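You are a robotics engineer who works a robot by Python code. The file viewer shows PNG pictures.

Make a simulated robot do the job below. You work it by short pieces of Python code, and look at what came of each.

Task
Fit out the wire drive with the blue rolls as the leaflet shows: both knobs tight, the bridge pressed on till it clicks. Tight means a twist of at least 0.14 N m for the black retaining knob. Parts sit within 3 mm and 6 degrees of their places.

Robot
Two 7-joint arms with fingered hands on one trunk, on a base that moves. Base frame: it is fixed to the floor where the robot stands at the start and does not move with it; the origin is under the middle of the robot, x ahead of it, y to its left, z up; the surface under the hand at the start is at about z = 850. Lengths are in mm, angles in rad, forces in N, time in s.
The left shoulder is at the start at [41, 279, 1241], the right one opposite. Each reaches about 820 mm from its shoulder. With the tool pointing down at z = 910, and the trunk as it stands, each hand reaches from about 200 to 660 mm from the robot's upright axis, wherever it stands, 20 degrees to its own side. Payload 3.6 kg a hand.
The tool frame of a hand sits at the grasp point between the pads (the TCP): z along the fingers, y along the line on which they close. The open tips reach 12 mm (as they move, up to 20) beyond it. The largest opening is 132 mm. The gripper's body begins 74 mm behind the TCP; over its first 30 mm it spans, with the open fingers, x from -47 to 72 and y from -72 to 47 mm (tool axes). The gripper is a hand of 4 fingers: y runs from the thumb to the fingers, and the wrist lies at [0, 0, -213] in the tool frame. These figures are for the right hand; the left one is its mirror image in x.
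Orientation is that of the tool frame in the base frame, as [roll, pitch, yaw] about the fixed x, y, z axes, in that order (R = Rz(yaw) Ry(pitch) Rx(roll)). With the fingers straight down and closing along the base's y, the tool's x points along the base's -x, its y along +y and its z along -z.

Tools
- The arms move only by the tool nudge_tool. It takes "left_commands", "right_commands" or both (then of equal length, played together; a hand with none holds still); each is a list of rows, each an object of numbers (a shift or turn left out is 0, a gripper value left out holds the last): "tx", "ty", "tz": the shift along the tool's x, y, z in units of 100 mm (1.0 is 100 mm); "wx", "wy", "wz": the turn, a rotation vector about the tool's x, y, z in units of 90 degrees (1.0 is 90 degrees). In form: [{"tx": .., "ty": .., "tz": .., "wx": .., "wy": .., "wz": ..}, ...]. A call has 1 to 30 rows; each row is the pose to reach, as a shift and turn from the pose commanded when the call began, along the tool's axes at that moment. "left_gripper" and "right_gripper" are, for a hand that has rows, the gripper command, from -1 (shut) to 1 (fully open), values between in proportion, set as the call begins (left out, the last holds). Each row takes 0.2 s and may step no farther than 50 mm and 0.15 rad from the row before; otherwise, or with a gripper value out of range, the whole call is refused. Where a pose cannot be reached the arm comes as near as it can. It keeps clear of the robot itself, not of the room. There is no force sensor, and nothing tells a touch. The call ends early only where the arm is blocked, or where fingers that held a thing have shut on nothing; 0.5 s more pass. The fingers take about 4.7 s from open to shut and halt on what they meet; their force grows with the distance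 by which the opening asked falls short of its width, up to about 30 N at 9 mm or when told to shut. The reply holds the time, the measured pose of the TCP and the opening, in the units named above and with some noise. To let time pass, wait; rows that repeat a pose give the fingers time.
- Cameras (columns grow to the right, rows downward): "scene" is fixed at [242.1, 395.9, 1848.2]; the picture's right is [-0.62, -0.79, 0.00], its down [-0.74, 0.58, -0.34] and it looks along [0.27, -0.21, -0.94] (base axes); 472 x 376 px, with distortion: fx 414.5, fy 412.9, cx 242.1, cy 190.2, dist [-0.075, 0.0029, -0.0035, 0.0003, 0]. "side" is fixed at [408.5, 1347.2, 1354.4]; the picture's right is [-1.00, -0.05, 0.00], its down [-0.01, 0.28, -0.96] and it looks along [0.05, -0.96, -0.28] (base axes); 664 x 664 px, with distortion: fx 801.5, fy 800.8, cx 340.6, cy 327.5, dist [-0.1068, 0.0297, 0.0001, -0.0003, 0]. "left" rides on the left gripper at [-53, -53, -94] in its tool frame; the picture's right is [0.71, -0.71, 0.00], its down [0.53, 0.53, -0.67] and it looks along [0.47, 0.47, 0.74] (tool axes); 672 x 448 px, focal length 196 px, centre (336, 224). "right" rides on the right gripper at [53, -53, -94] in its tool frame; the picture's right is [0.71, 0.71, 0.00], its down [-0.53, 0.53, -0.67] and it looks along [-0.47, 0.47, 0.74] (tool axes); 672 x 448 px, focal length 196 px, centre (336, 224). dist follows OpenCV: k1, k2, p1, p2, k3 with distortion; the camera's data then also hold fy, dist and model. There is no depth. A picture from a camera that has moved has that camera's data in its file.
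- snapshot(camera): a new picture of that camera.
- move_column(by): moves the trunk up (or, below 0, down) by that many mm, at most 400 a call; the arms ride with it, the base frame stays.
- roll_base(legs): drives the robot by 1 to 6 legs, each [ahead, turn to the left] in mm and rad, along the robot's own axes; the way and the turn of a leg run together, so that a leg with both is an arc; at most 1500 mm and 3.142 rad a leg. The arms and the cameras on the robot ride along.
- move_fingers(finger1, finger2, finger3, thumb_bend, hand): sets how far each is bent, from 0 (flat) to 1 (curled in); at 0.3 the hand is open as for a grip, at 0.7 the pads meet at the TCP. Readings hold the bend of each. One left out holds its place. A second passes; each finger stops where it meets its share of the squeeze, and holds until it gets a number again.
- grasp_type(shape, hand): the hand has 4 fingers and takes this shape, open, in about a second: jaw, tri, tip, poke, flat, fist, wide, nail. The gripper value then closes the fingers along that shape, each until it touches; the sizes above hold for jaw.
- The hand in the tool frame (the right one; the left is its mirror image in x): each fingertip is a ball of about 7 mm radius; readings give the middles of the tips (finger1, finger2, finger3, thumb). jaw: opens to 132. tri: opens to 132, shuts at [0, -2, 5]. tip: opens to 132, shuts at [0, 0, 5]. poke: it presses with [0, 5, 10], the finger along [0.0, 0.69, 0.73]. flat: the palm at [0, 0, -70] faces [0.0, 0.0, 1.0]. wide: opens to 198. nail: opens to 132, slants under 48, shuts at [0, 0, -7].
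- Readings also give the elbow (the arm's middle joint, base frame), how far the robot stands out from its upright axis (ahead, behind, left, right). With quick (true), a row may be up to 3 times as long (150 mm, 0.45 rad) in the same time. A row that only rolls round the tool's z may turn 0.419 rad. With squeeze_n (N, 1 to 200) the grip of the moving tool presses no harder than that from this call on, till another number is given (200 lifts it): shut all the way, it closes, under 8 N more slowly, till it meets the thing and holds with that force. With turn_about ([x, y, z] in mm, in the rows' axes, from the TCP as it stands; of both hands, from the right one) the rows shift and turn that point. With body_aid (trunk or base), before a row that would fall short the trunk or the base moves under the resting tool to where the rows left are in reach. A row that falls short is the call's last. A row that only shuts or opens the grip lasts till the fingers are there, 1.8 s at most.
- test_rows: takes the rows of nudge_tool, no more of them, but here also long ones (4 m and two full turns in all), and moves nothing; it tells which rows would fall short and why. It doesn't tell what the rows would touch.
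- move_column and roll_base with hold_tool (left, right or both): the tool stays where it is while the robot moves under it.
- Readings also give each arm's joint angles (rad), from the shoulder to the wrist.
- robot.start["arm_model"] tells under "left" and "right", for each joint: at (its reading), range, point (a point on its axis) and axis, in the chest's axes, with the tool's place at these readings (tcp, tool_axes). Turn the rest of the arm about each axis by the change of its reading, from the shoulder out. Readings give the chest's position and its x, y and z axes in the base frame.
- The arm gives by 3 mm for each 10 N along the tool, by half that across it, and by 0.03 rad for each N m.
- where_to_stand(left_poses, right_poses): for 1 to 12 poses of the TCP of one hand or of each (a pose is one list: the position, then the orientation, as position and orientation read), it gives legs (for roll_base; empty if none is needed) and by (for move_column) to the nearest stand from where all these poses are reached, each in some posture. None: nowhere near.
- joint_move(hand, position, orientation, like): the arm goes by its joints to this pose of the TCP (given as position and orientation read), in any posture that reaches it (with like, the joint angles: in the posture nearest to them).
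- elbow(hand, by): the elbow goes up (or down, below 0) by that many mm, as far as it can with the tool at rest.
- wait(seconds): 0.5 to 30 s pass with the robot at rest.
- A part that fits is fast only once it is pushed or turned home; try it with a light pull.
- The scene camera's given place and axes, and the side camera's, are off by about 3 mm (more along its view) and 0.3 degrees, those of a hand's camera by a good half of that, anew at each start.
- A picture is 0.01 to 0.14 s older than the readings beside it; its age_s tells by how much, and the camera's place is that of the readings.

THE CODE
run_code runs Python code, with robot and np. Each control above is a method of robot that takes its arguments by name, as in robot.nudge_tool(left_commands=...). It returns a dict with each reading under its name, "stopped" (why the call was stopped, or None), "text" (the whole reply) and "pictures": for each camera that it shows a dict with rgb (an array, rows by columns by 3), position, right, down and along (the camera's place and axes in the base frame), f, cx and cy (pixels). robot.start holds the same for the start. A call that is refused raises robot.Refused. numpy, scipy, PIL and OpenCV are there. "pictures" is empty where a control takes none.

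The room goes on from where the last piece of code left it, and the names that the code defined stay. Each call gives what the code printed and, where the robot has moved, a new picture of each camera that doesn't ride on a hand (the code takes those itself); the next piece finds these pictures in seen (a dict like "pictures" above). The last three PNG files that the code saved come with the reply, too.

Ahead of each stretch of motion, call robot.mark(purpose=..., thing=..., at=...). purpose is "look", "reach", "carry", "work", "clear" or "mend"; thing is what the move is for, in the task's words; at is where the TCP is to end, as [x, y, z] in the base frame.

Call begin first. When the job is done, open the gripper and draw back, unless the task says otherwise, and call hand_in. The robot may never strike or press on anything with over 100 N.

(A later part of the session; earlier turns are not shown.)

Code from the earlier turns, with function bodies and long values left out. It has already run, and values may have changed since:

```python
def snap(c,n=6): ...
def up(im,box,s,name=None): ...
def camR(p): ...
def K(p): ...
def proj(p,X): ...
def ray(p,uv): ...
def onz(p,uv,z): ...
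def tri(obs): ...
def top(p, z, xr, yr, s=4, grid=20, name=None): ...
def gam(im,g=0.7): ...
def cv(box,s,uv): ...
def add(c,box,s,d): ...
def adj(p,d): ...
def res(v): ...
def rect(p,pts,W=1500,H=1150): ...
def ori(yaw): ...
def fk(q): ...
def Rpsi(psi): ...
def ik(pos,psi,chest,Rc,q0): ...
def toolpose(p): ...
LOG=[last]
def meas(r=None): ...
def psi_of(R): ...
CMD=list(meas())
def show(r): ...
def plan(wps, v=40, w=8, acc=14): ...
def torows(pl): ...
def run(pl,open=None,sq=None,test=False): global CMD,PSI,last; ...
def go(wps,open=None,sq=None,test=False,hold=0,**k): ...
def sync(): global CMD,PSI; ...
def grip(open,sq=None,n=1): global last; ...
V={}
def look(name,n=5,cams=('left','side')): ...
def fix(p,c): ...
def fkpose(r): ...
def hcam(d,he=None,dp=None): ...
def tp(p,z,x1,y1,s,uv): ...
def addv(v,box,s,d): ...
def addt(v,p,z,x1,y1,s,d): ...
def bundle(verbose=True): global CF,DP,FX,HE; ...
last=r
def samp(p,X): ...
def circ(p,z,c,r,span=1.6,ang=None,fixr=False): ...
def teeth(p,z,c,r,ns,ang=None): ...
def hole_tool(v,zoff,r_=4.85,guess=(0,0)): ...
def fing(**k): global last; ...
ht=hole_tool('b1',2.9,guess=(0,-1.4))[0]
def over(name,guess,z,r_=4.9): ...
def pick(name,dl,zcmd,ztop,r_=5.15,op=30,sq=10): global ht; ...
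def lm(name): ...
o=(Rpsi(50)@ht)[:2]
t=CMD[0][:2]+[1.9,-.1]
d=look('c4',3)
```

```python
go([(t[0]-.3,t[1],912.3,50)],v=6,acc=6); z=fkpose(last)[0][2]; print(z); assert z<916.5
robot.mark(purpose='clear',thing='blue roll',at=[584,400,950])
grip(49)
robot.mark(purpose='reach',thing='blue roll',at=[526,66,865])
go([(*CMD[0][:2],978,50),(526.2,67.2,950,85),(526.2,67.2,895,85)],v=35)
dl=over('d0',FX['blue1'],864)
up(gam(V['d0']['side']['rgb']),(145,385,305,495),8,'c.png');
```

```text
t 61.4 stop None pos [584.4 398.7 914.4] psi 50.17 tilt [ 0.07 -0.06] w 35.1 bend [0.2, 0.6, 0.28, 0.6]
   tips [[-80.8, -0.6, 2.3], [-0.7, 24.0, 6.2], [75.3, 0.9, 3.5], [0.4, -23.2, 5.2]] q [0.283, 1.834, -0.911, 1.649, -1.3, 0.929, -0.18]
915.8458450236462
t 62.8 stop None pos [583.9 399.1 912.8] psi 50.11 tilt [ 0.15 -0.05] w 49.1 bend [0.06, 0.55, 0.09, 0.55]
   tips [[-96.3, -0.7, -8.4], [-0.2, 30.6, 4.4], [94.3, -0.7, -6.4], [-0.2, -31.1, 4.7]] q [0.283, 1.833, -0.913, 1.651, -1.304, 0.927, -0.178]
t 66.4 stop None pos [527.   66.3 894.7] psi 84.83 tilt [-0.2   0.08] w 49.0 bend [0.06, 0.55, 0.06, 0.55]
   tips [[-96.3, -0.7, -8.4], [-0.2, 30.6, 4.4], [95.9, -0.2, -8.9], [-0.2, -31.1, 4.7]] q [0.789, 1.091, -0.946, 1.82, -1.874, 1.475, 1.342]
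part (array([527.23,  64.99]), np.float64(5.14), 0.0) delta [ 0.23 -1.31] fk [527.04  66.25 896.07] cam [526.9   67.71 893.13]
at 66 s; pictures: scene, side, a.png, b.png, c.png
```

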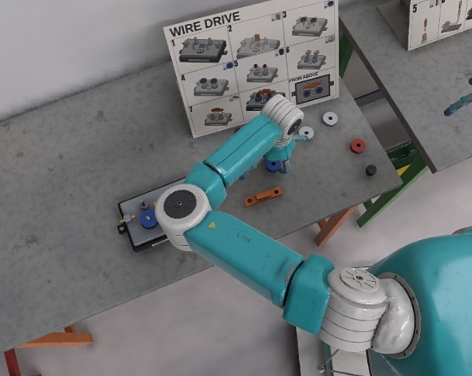

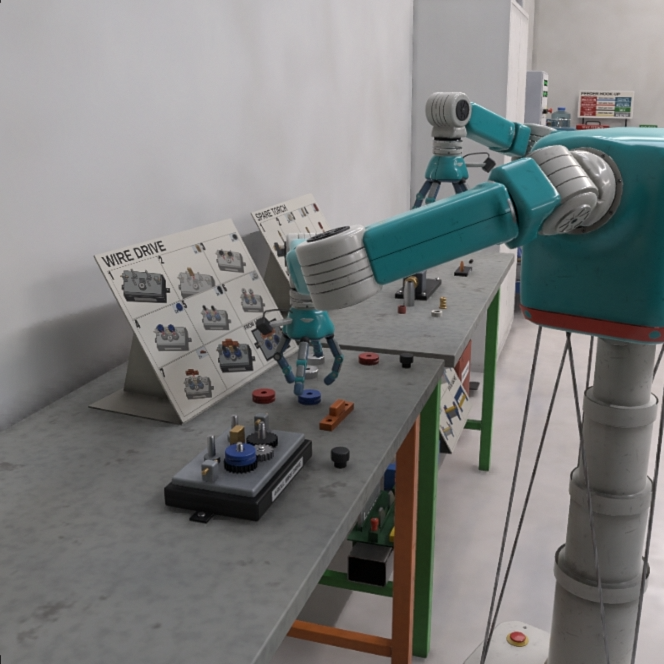

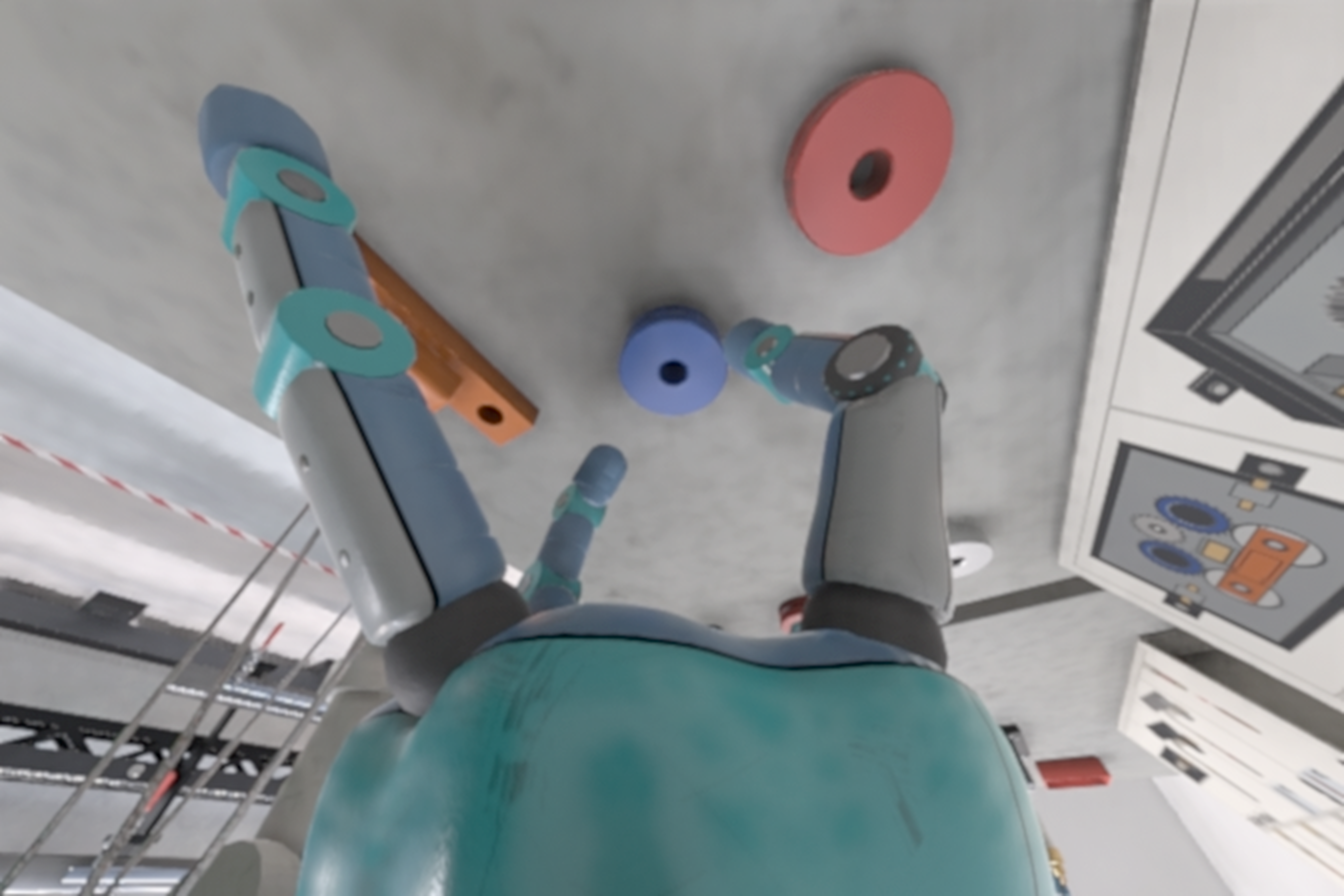

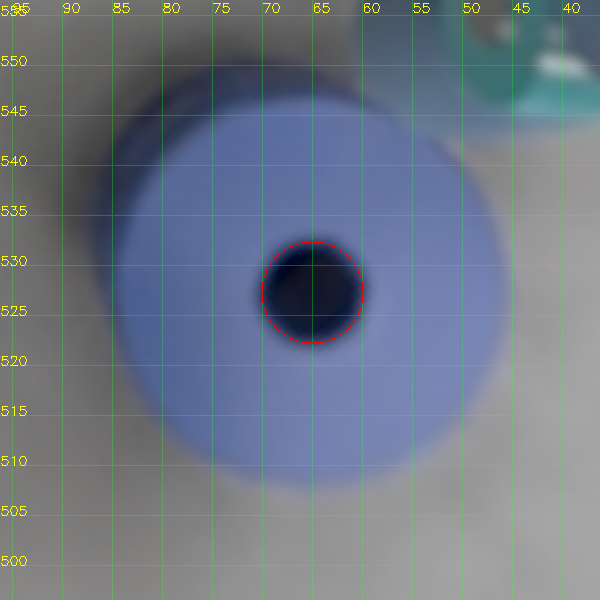

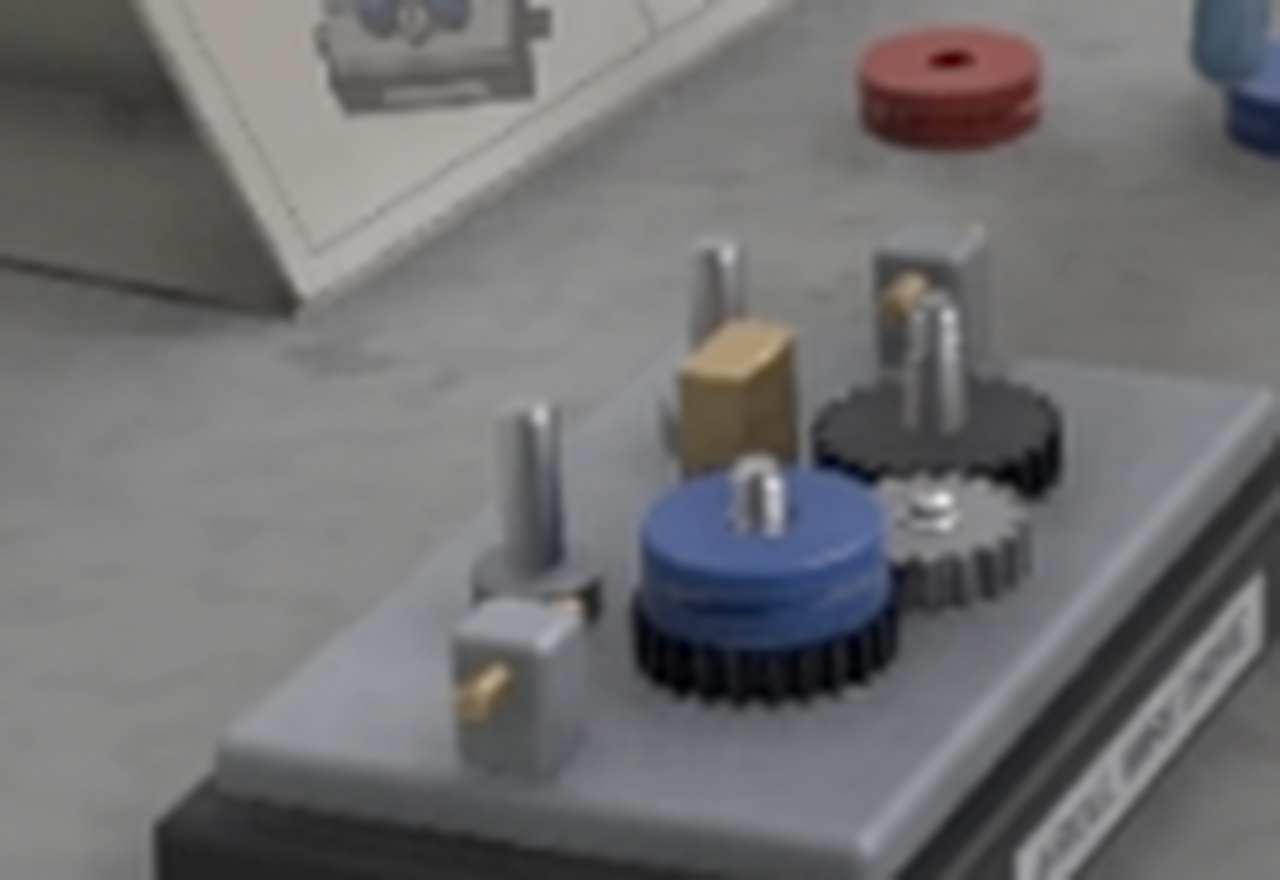

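```python
def gosoft(wps,tail=(7,3.5,1.3,0),open=None,sq=None,test=False,**k):
    e=np.array(wps[-1],float); w=list(wps[:-1])+[e+[0,0,tail[0],0]]
    pl=np.vstack([plan(w,**k)]+[e+[0,0,h,0] for h in tail[1:]])
    return run(pl,open,sq,test)
pick('d1',dl*.6,865.2,864)
robot.mark(purpose='carry',thing='blue roll',at=[567,334,913])
o=(Rpsi(100)@ht)[:2]; t=np.array([567.5,333.2])-o; print(t)
gosoft([(*CMD[0][:2],940,85),(*t,975,100),(*t,942,100)],v=35)
c=lm('d2')
```

```text
t 67.4 stop None pos [527.4  66.2 865.9] psi 84.95 tilt [-0.31  0.14] w 49.0 bend [0.06, 0.55, 0.06, 0.55]
   tips [[-96.3, -0.7, -8.4], [-0.2, 30.6, 4.4], [95.9, -0.2, -8.9], [-0.2, -31.1, 4.7]] q [0.759, 1.051, -0.974, 1.77, -1.923, 1.428, 1.323]
t 68.7 stop None pos [527.3  66.5 865.7] psi 84.72 tilt [-0.2   0.02] w 37.2 bend [0.13, 0.6, 0.13, 0.59]
   tips [[-90.2, -0.3, -4.4], [-0.6, 23.6, 3.8], [89.1, -0.9, -4.6], [0.5, -22.6, 5.0]] q [0.757, 1.052, -0.974, 1.772, -1.923, 1.428, 1.325]
in hand (array([0.74, 1.19, 1.7 ]), (np.float64(5.25), 0.07)) fk [526.62  65.18 866.44]
[568.54 334.13]
t 72.2 stop None pos [568.2 334.9 941.2] psi 99.90 tilt [-0.02 -0.06] w 36.1 bend [0.27, 0.6, 0.28, 0.59]
   tips [[-76.3, -0.3, 4.2], [-0.3, 24.4, 5.5], [75.0, 0.0, 4.0], [0.5, -22.6, 5.0]] q [0.361, 1.836, -0.84, 1.833, -1.41, 1.037, 0.939]
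hole [567.15 333.95 925.5 ] now (array([0.49, 0.84, 1.71]), (np.float64(5.25), 0.08)) fk [567.42 334.59 941.6 ] cam [569.   334.11 940.79]
shR (array([607.26, 322.87]), np.float64(11.1), 0.13) shL (array([625.92, 392.54]), np.float64(10.94), 0.12)
side crop origin [216 375]
at 72 s; pictures: scene, side, a.png, b.png, c.png
```

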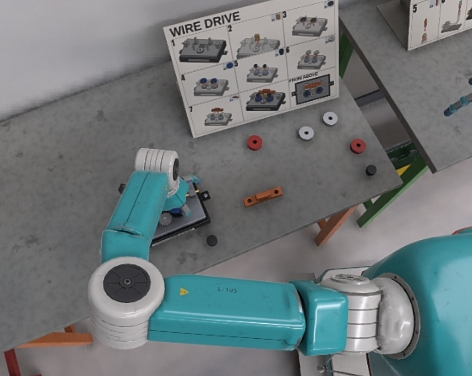

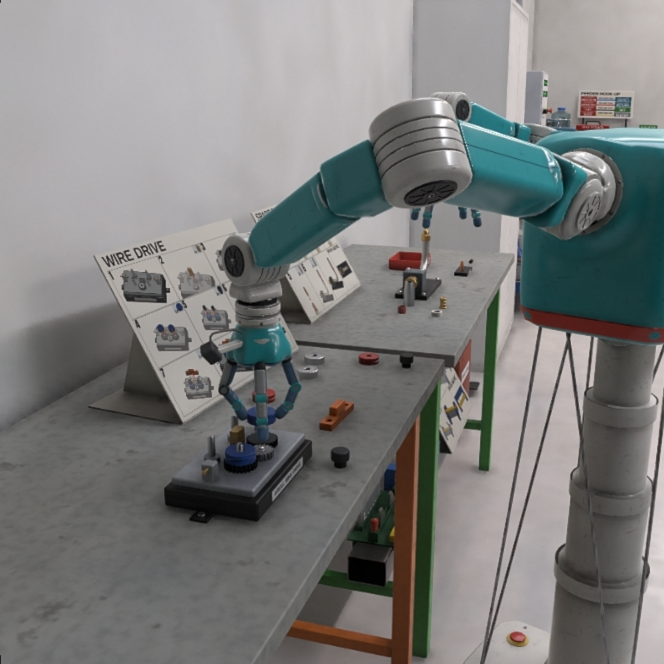

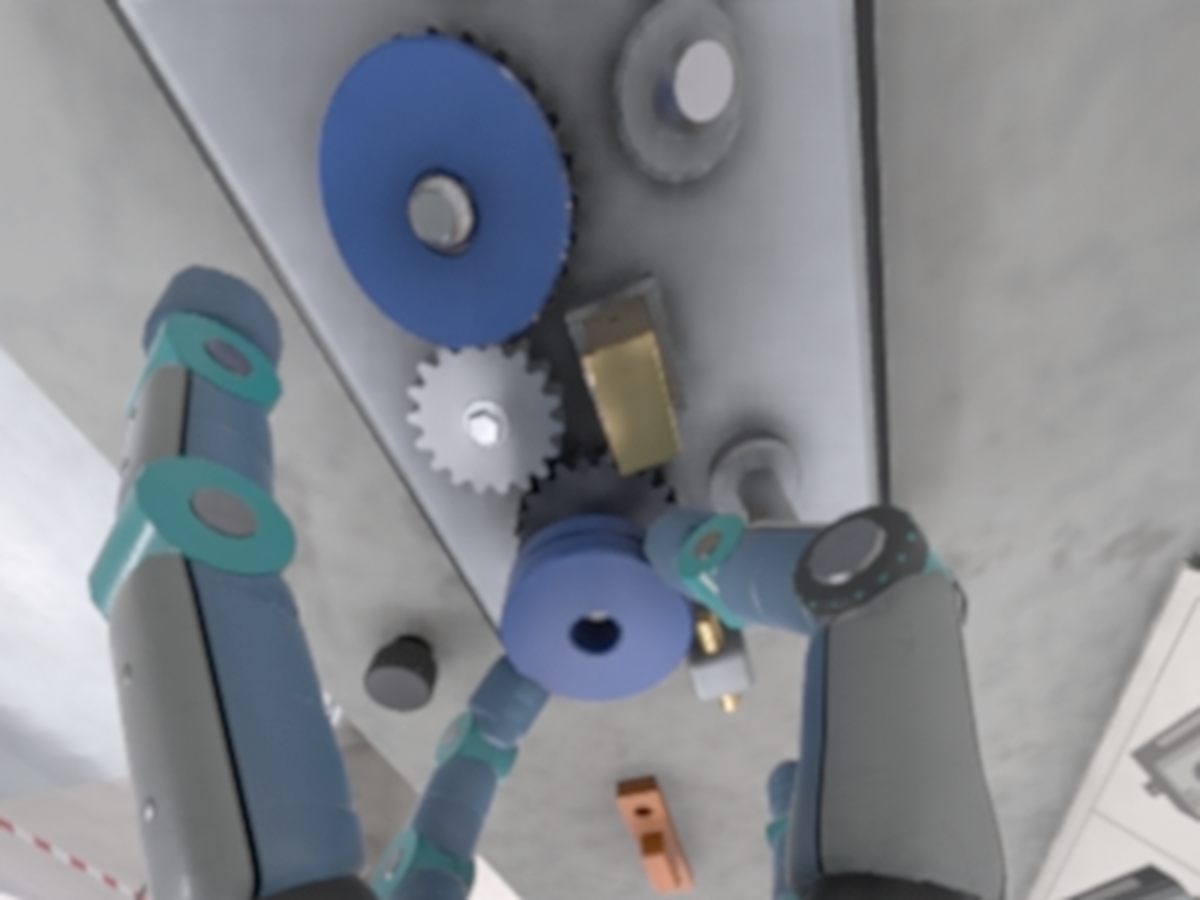

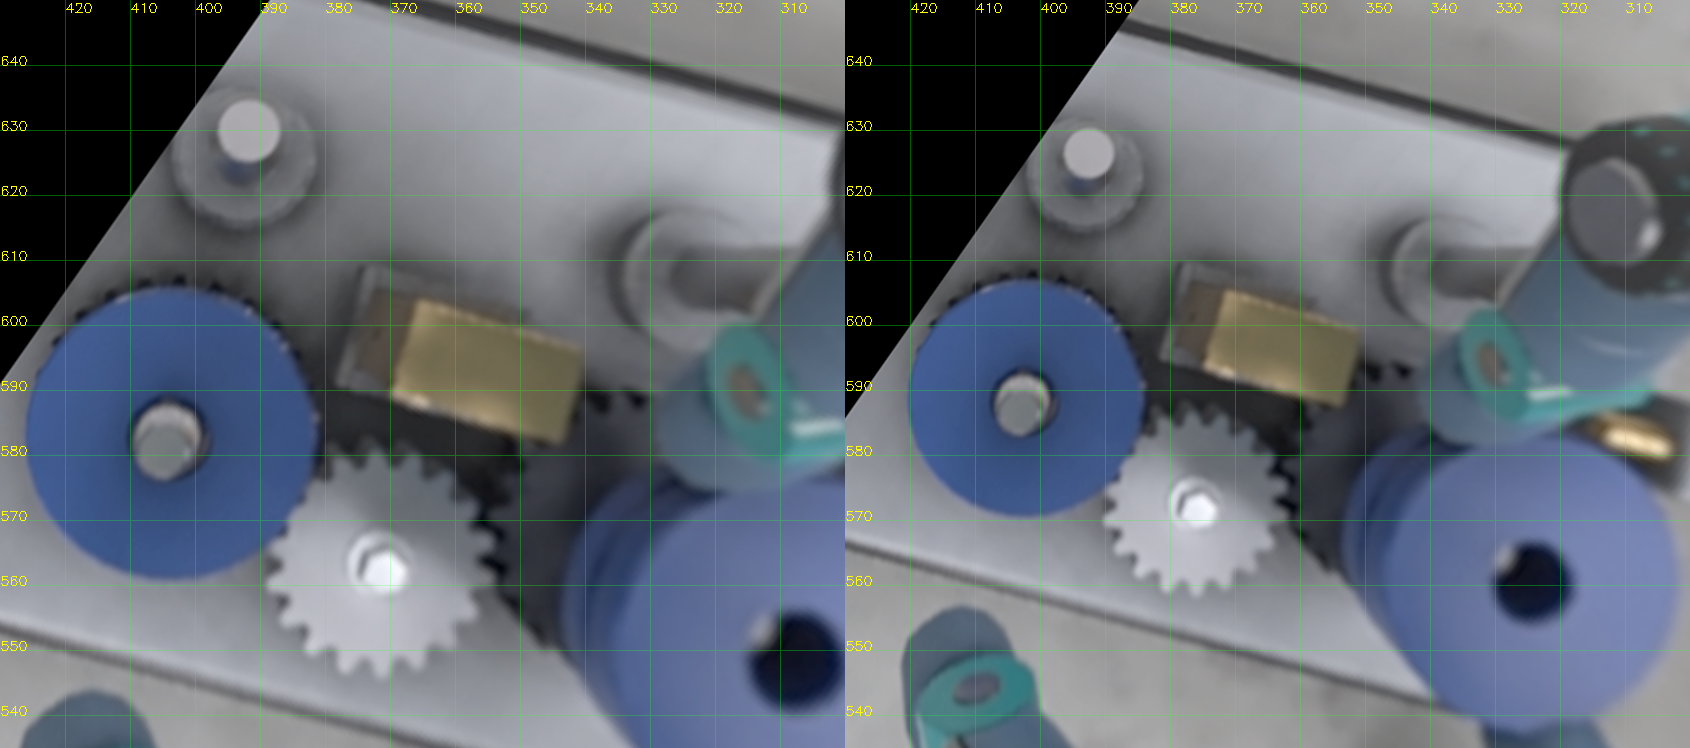

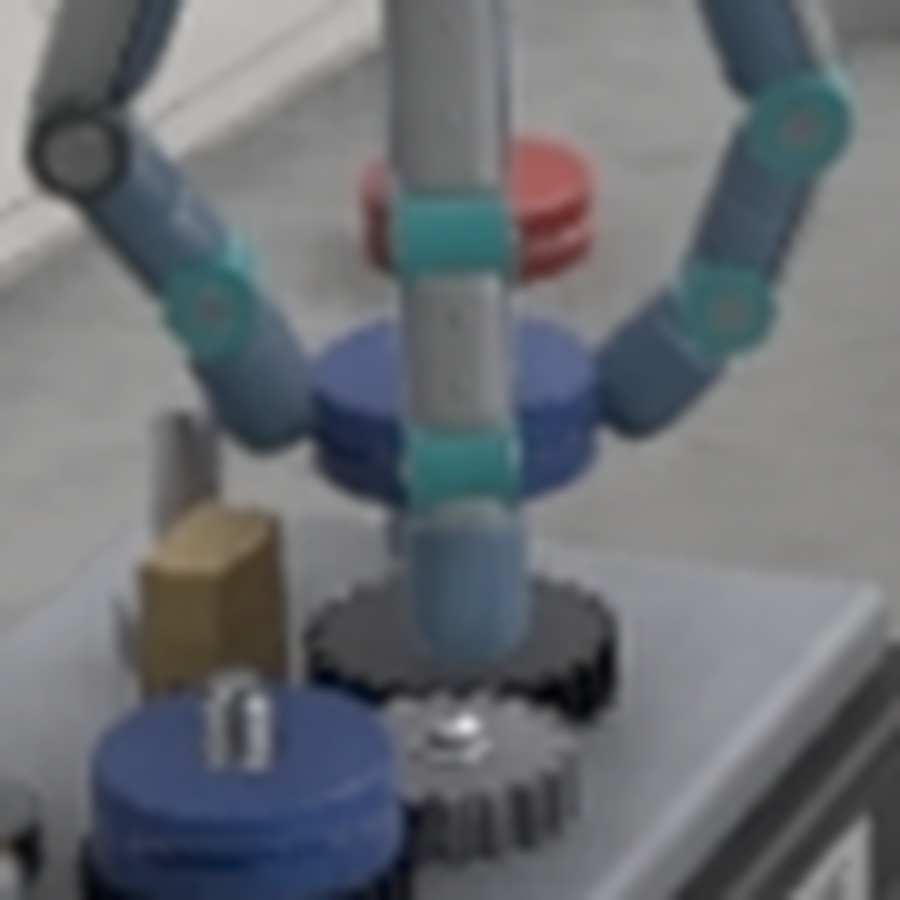

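```python
t=CMD[0][:2]+[-.2,-.3]
go([(*t,913.3,100)],v=6,acc=4)
d=look('d3',3); print(fkpose(last)[0])
up(gam(d['left']['rgb']),(236,100,436,280),6,'a.png')
up(gam(d['side']['rgb']),(190,405,365,495),8,'c.png');
```

```text
t 73.7 stop None pos [568.6 332.5 914.6] psi 99.90 tilt [ 0.1  -0.04] w 36.1 bend [0.27, 0.6, 0.28, 0.59]
   tips [[-76.3, -0.3, 4.2], [-0.3, 24.4, 5.5], [75.0, 0.0, 4.0], [0.5, -22.6, 5.0]] q [0.347, 1.772, -0.857, 1.803, -1.471, 1.014, 0.958]
[569.73 333.62 916.15]
at 74 s; pictures: scene, side, a.png, c.png
```

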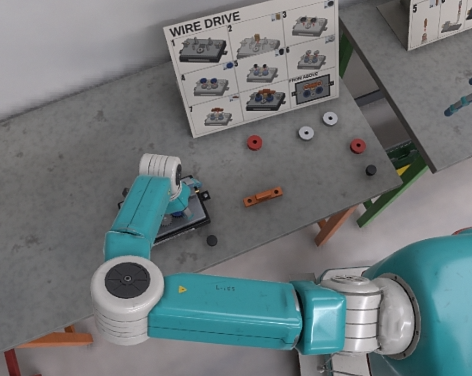

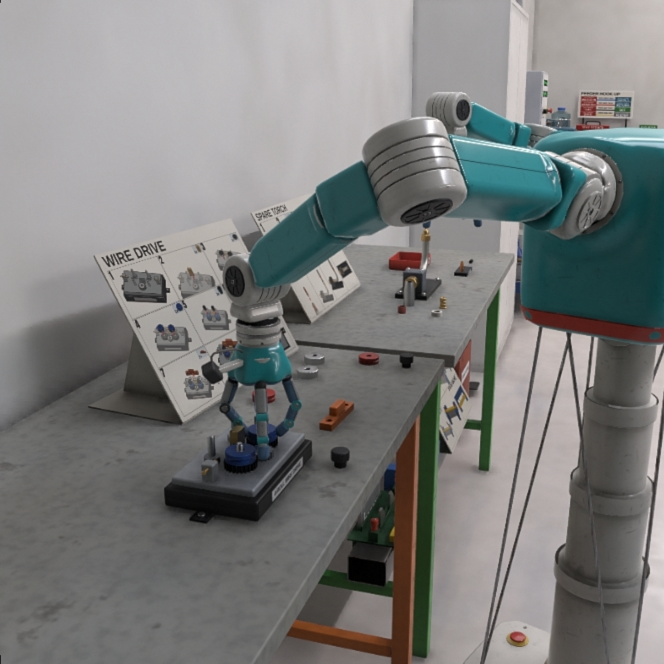

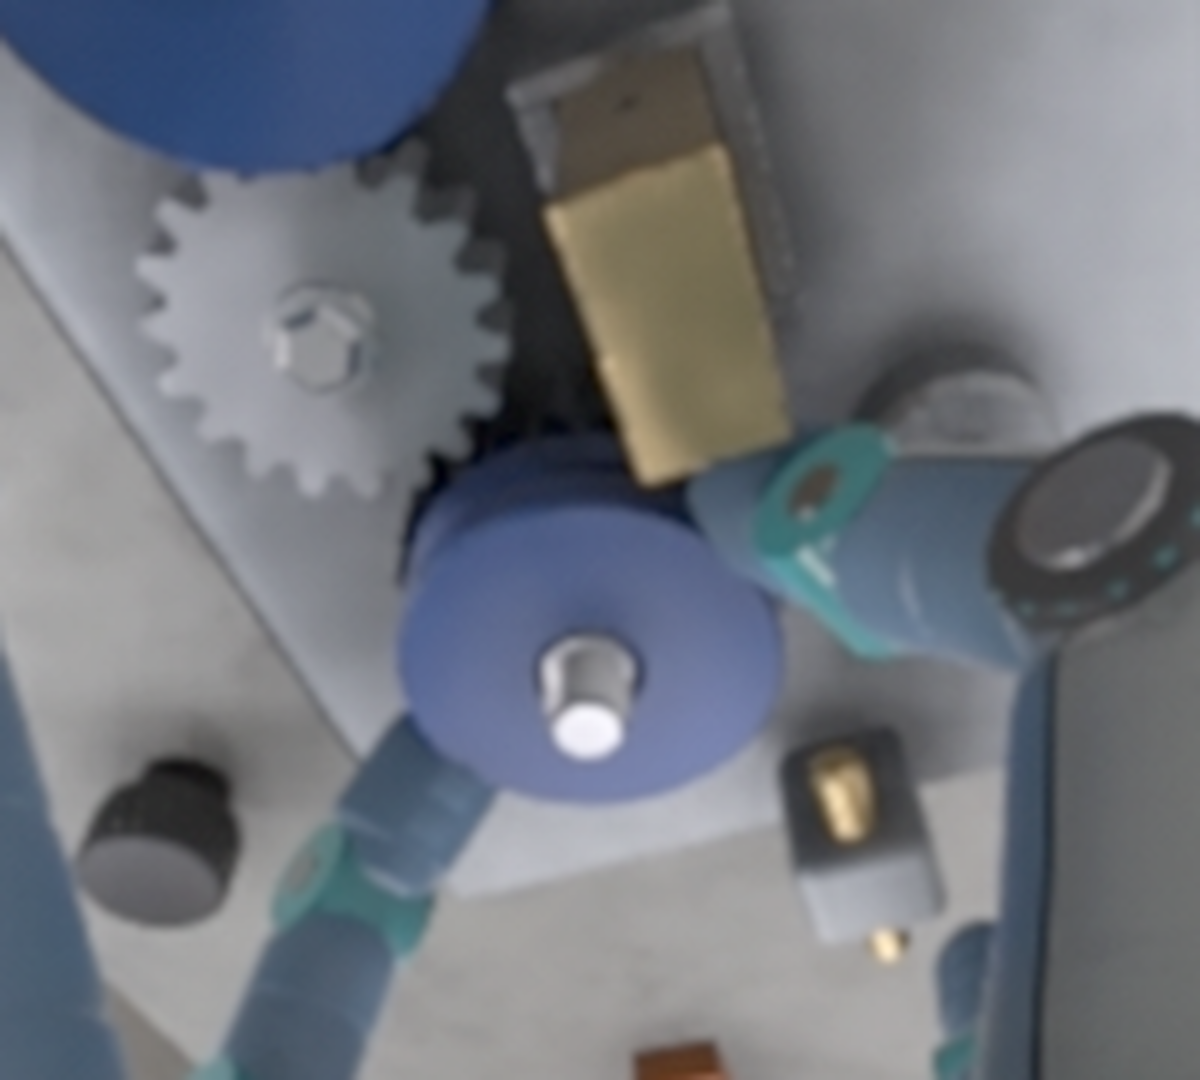

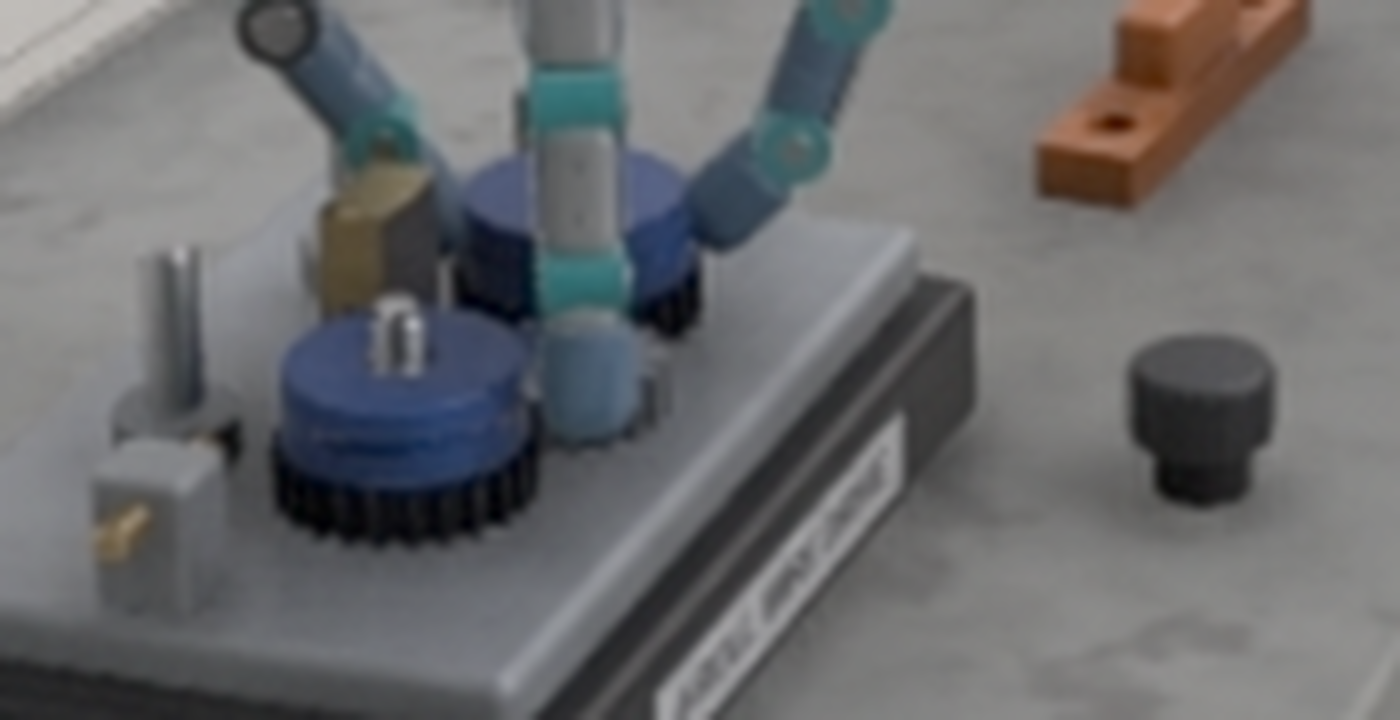

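```python
robot.mark(purpose='clear',thing='blue roll',at=[568,334,952])
grip(49)
go([(*CMD[0][:2],955,100)])
robot.mark(purpose='reach',thing='black retaining knob',at=[461,313,874])
r=robot.grasp_type(shape='jaw',hand='left'); last=r; LOG.append(r); show(r)
go([(460.8,314,955,150),(460.8,314,905,150)],open=42,v=13,w=4)
dl=over('e0',FX['knob1'],874,12.8)
up(gam(V['e0']['side']['rgb']),(190,405,365,495),8,'c.png');
```

```text
t 75.0 stop None pos [568.9 332.2 912.9] psi 99.90 tilt [-0.02 -0.06] w 49.3 bend [0.07, 0.55, 0.08, 0.55]
   tips [[-93.3, -0.7, -7.5], [0.4, 31.4, 4.5], [92.3, 0.5, -5.7], [-0.2, -30.8, 5.0]] q [0.346, 1.77, -0.857, 1.805, -1.475, 1.012, 0.962]
t 76.1 stop None pos [567.8 331.2 955. ] psi 99.73 tilt [0.02 0.06] w 49.3 bend [0.11, 0.55, 0.08, 0.55]
   tips [[-90.5, 0.3, -4.4], [0.4, 31.4, 4.5], [92.3, 0.5, -5.7], [-0.2, -30.8, 5.0]] q [0.368, 1.862, -0.82, 1.845, -1.386, 1.058, 0.935]
t 77.0 stop None pos [567.9 331.7 954.9] psi 99.90 tilt [ 0.1  -0.04] w 128.3 bend [0.29, 0.3, 0.31, 0.32]
   tips [[-73.6, -0.1, 5.1], [0.4, 72.0, 5.9], [70.9, 0.2, 6.3], [-0.4, -71.2, 5.4]] q [0.368, 1.862, -0.82, 1.843, -1.384, 1.058, 0.934]
t 81.3 stop None pos [461.6 312.9 904.3] psi 149.58 tilt [-0.23  0.17] w 42.4 bend [0.57, 0.58, 0.57, 0.57]
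   tips [[-27.4, -0.4, 5.5], [0.3, 27.0, 4.6], [28.2, -0.5, 5.0], [-0.5, -27.3, 5.0]] q [0.208, 1.927, -0.892, 2.22, -1.684, 0.819, 2.199]
part (array([460.35, 313.51]), np.float64(12.39), 0.22) delta [-1.25  0.61] fk [461.12 313.32 906.9 ] cam [462.78 313.35 903.75]
at 81 s; pictures: scene, side, a.png, b.png, c.png
```

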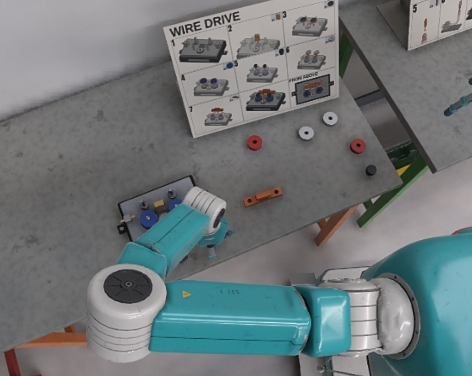

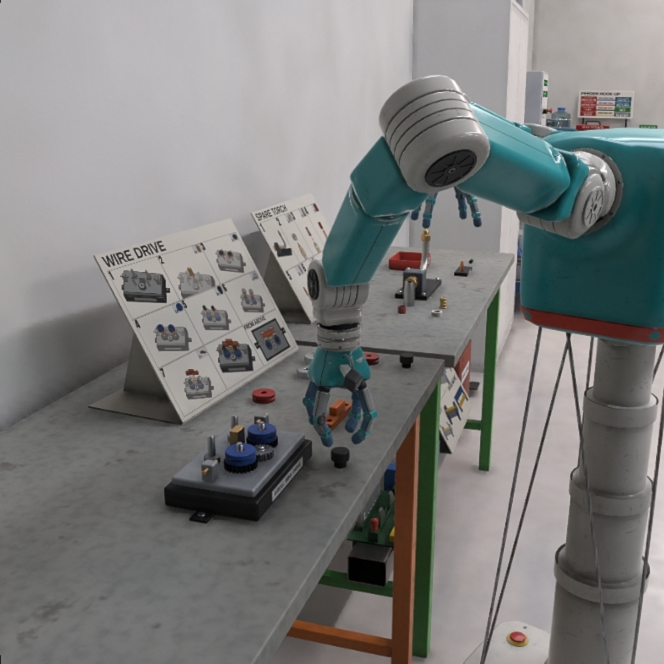

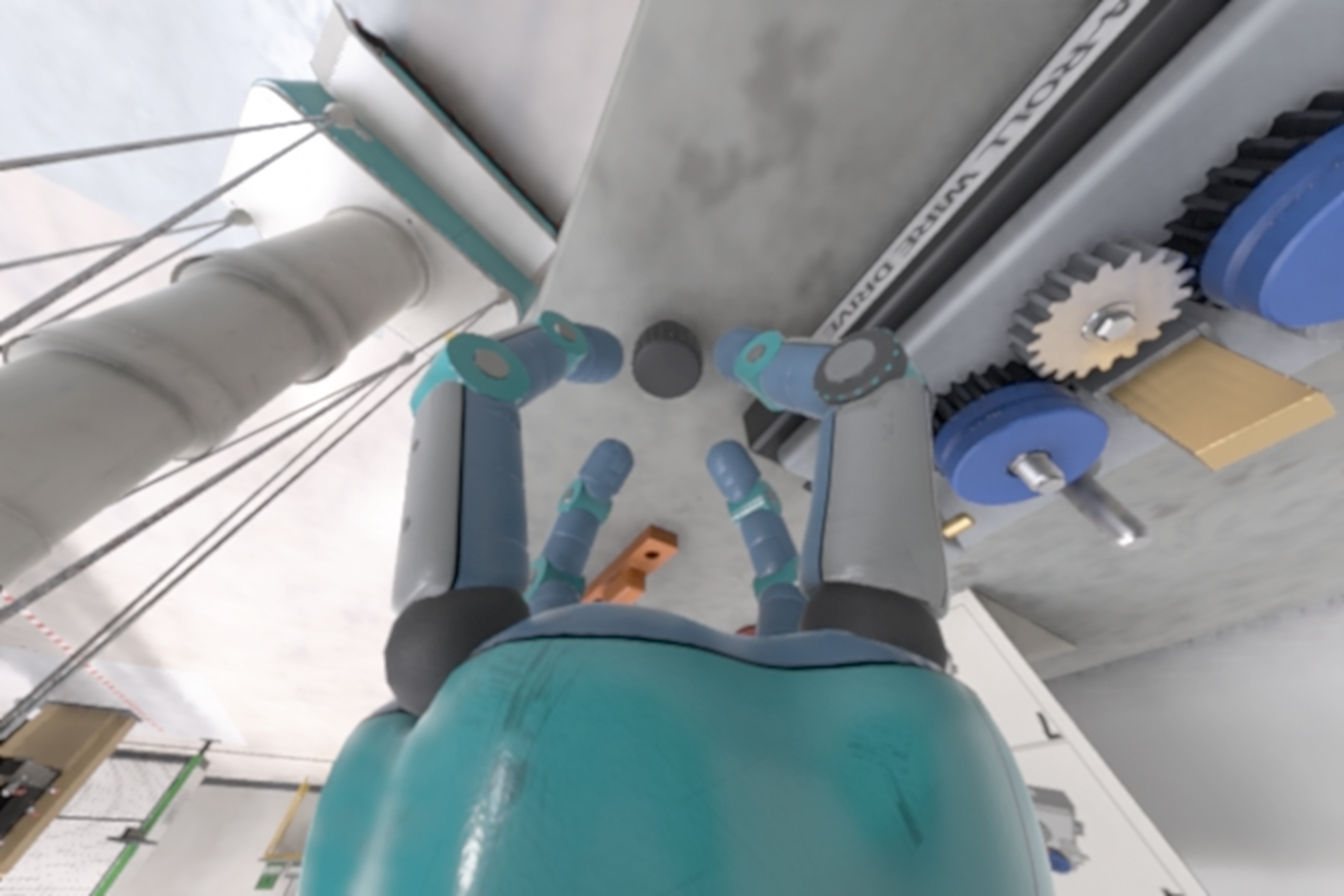

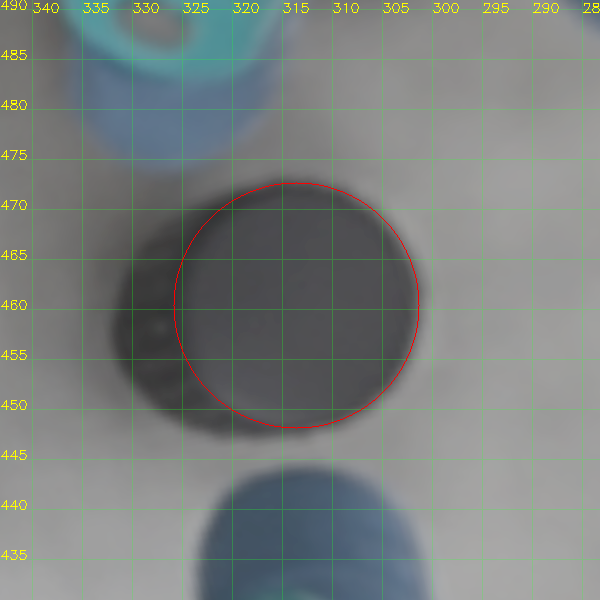

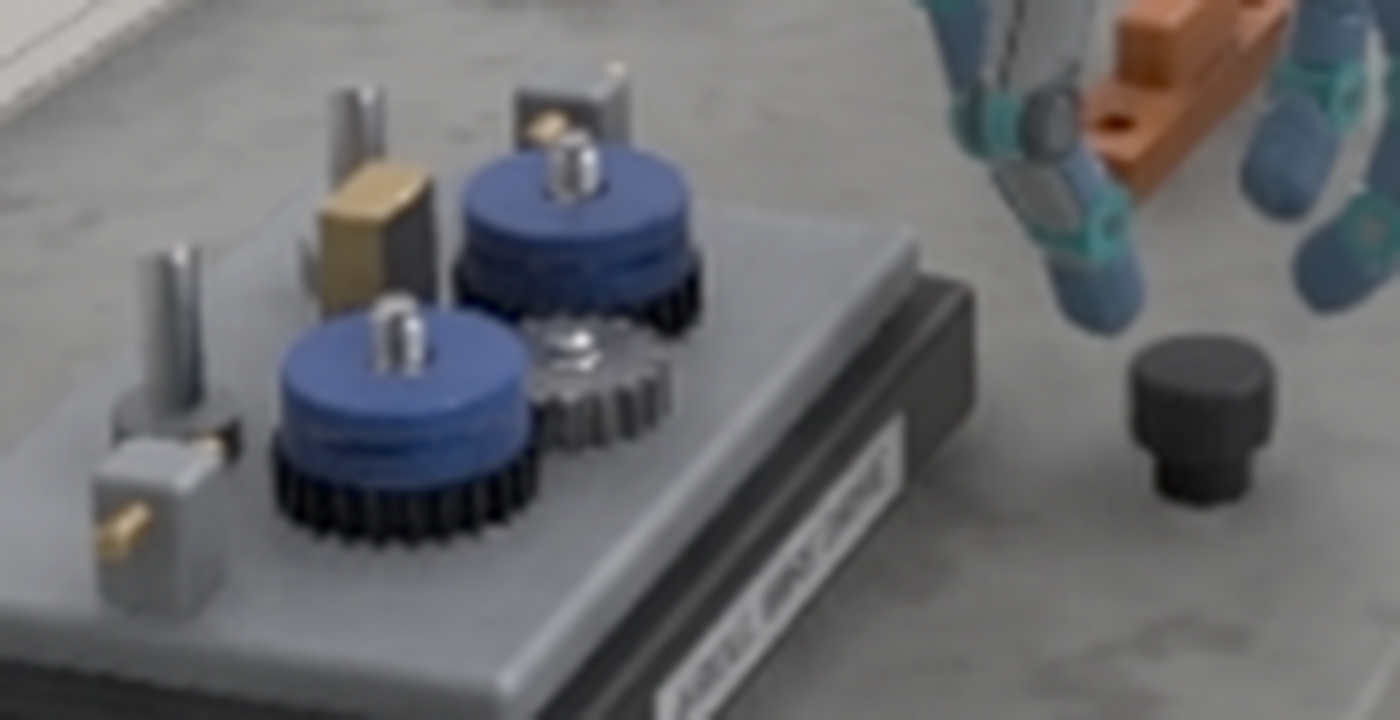

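```python
go([(*(CMD[0][:2]+[-.8,.2]),874,150)])
grip(10,sq=20)
d=look('e1'); c=hcam(d); p,R=meas(); print(fkpose(last)[0],toolpose(d['left'])[0])
print(hole_tool('e1',p[2]-873.5,12.2))
up(gam(d['left']['rgb'],.55),(276,160,396,270),9,'k.png')
assert 19<last['left_width']<27
robot.mark(purpose='carry',thing='black retaining knob',at=[586,403,942])
t=np.array([585.6,403.6])
gosoft([(*CMD[0][:2],975,165),(*t,978,222),(*t,951,222)],v=30)
d=look('e2'); c=hcam(d); p,R=meas(); print(fkpose(last)[0],toolpose(d['left'])[0])
print('roll',circ(c,912,(586,402.6),19.9,span=1.6,ang=np.arange(100,260,4)),'shL',circ(c,898,(626.3,392.3),11,span=2))
up(gam(d['left']['rgb'],.6),(236,100,436,280),6,'a.png')
up(gam(d['side']['rgb']),(195,395,285,485),10,'c.png');
```

```text
t 82.3 stop None pos [461.  315.6 872.4] psi 150.15 tilt [-0.17  0.06] w 42.4 bend [0.57, 0.58, 0.57, 0.57]
   tips [[-27.4, -0.4, 5.5], [0.3, 27.0, 4.6], [28.2, -0.5, 5.0], [-0.5, -27.3, 5.0]] q [0.176, 1.833, -0.913, 2.176, -1.791, 0.815, 2.25]
t 83.6 stop None pos [460.8 315.6 872.3] psi 150.15 tilt [-0.17  0.06] w 19.8 bend [0.66, 0.63, 0.64, 0.64]
   tips [[-14.9, -0.1, 4.8], [0.1, 18.0, 5.2], [18.0, -0.5, 5.7], [0.4, -14.7, 4.9]] q [0.176, 1.833, -0.913, 2.176, -1.791, 0.815, 2.25]
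[459.   314.93 874.58] [460.11 315.68 871.03]
(array([ 1.42,  1.71, -1.2 ]), (np.float64(13.02), 0.2))
t 87.7 stop None pos [585.8 402.8 950. ] psi -138.17 tilt [-0.26  0.2 ] w 19.4 bend [0.66, 0.64, 0.64, 0.65]
   tips [[-14.9, -0.1, 4.8], [0.6, 16.6, 5.2], [16.7, 0.3, 5.2], [0.4, -14.7, 4.9]] q [0.3, 1.915, -0.888, 1.667, -1.223, 0.983, 2.775]
[584.7  402.5  953.74] [586.   402.64 949.5 ]
roll (array([587.89, 403.26]), np.float64(21.2), 0.86) shL (array([626.89, 392.  ]), np.float64(12.24), 0.67)
at 88 s; pictures: scene, side, k.png, a.png, c.png
```

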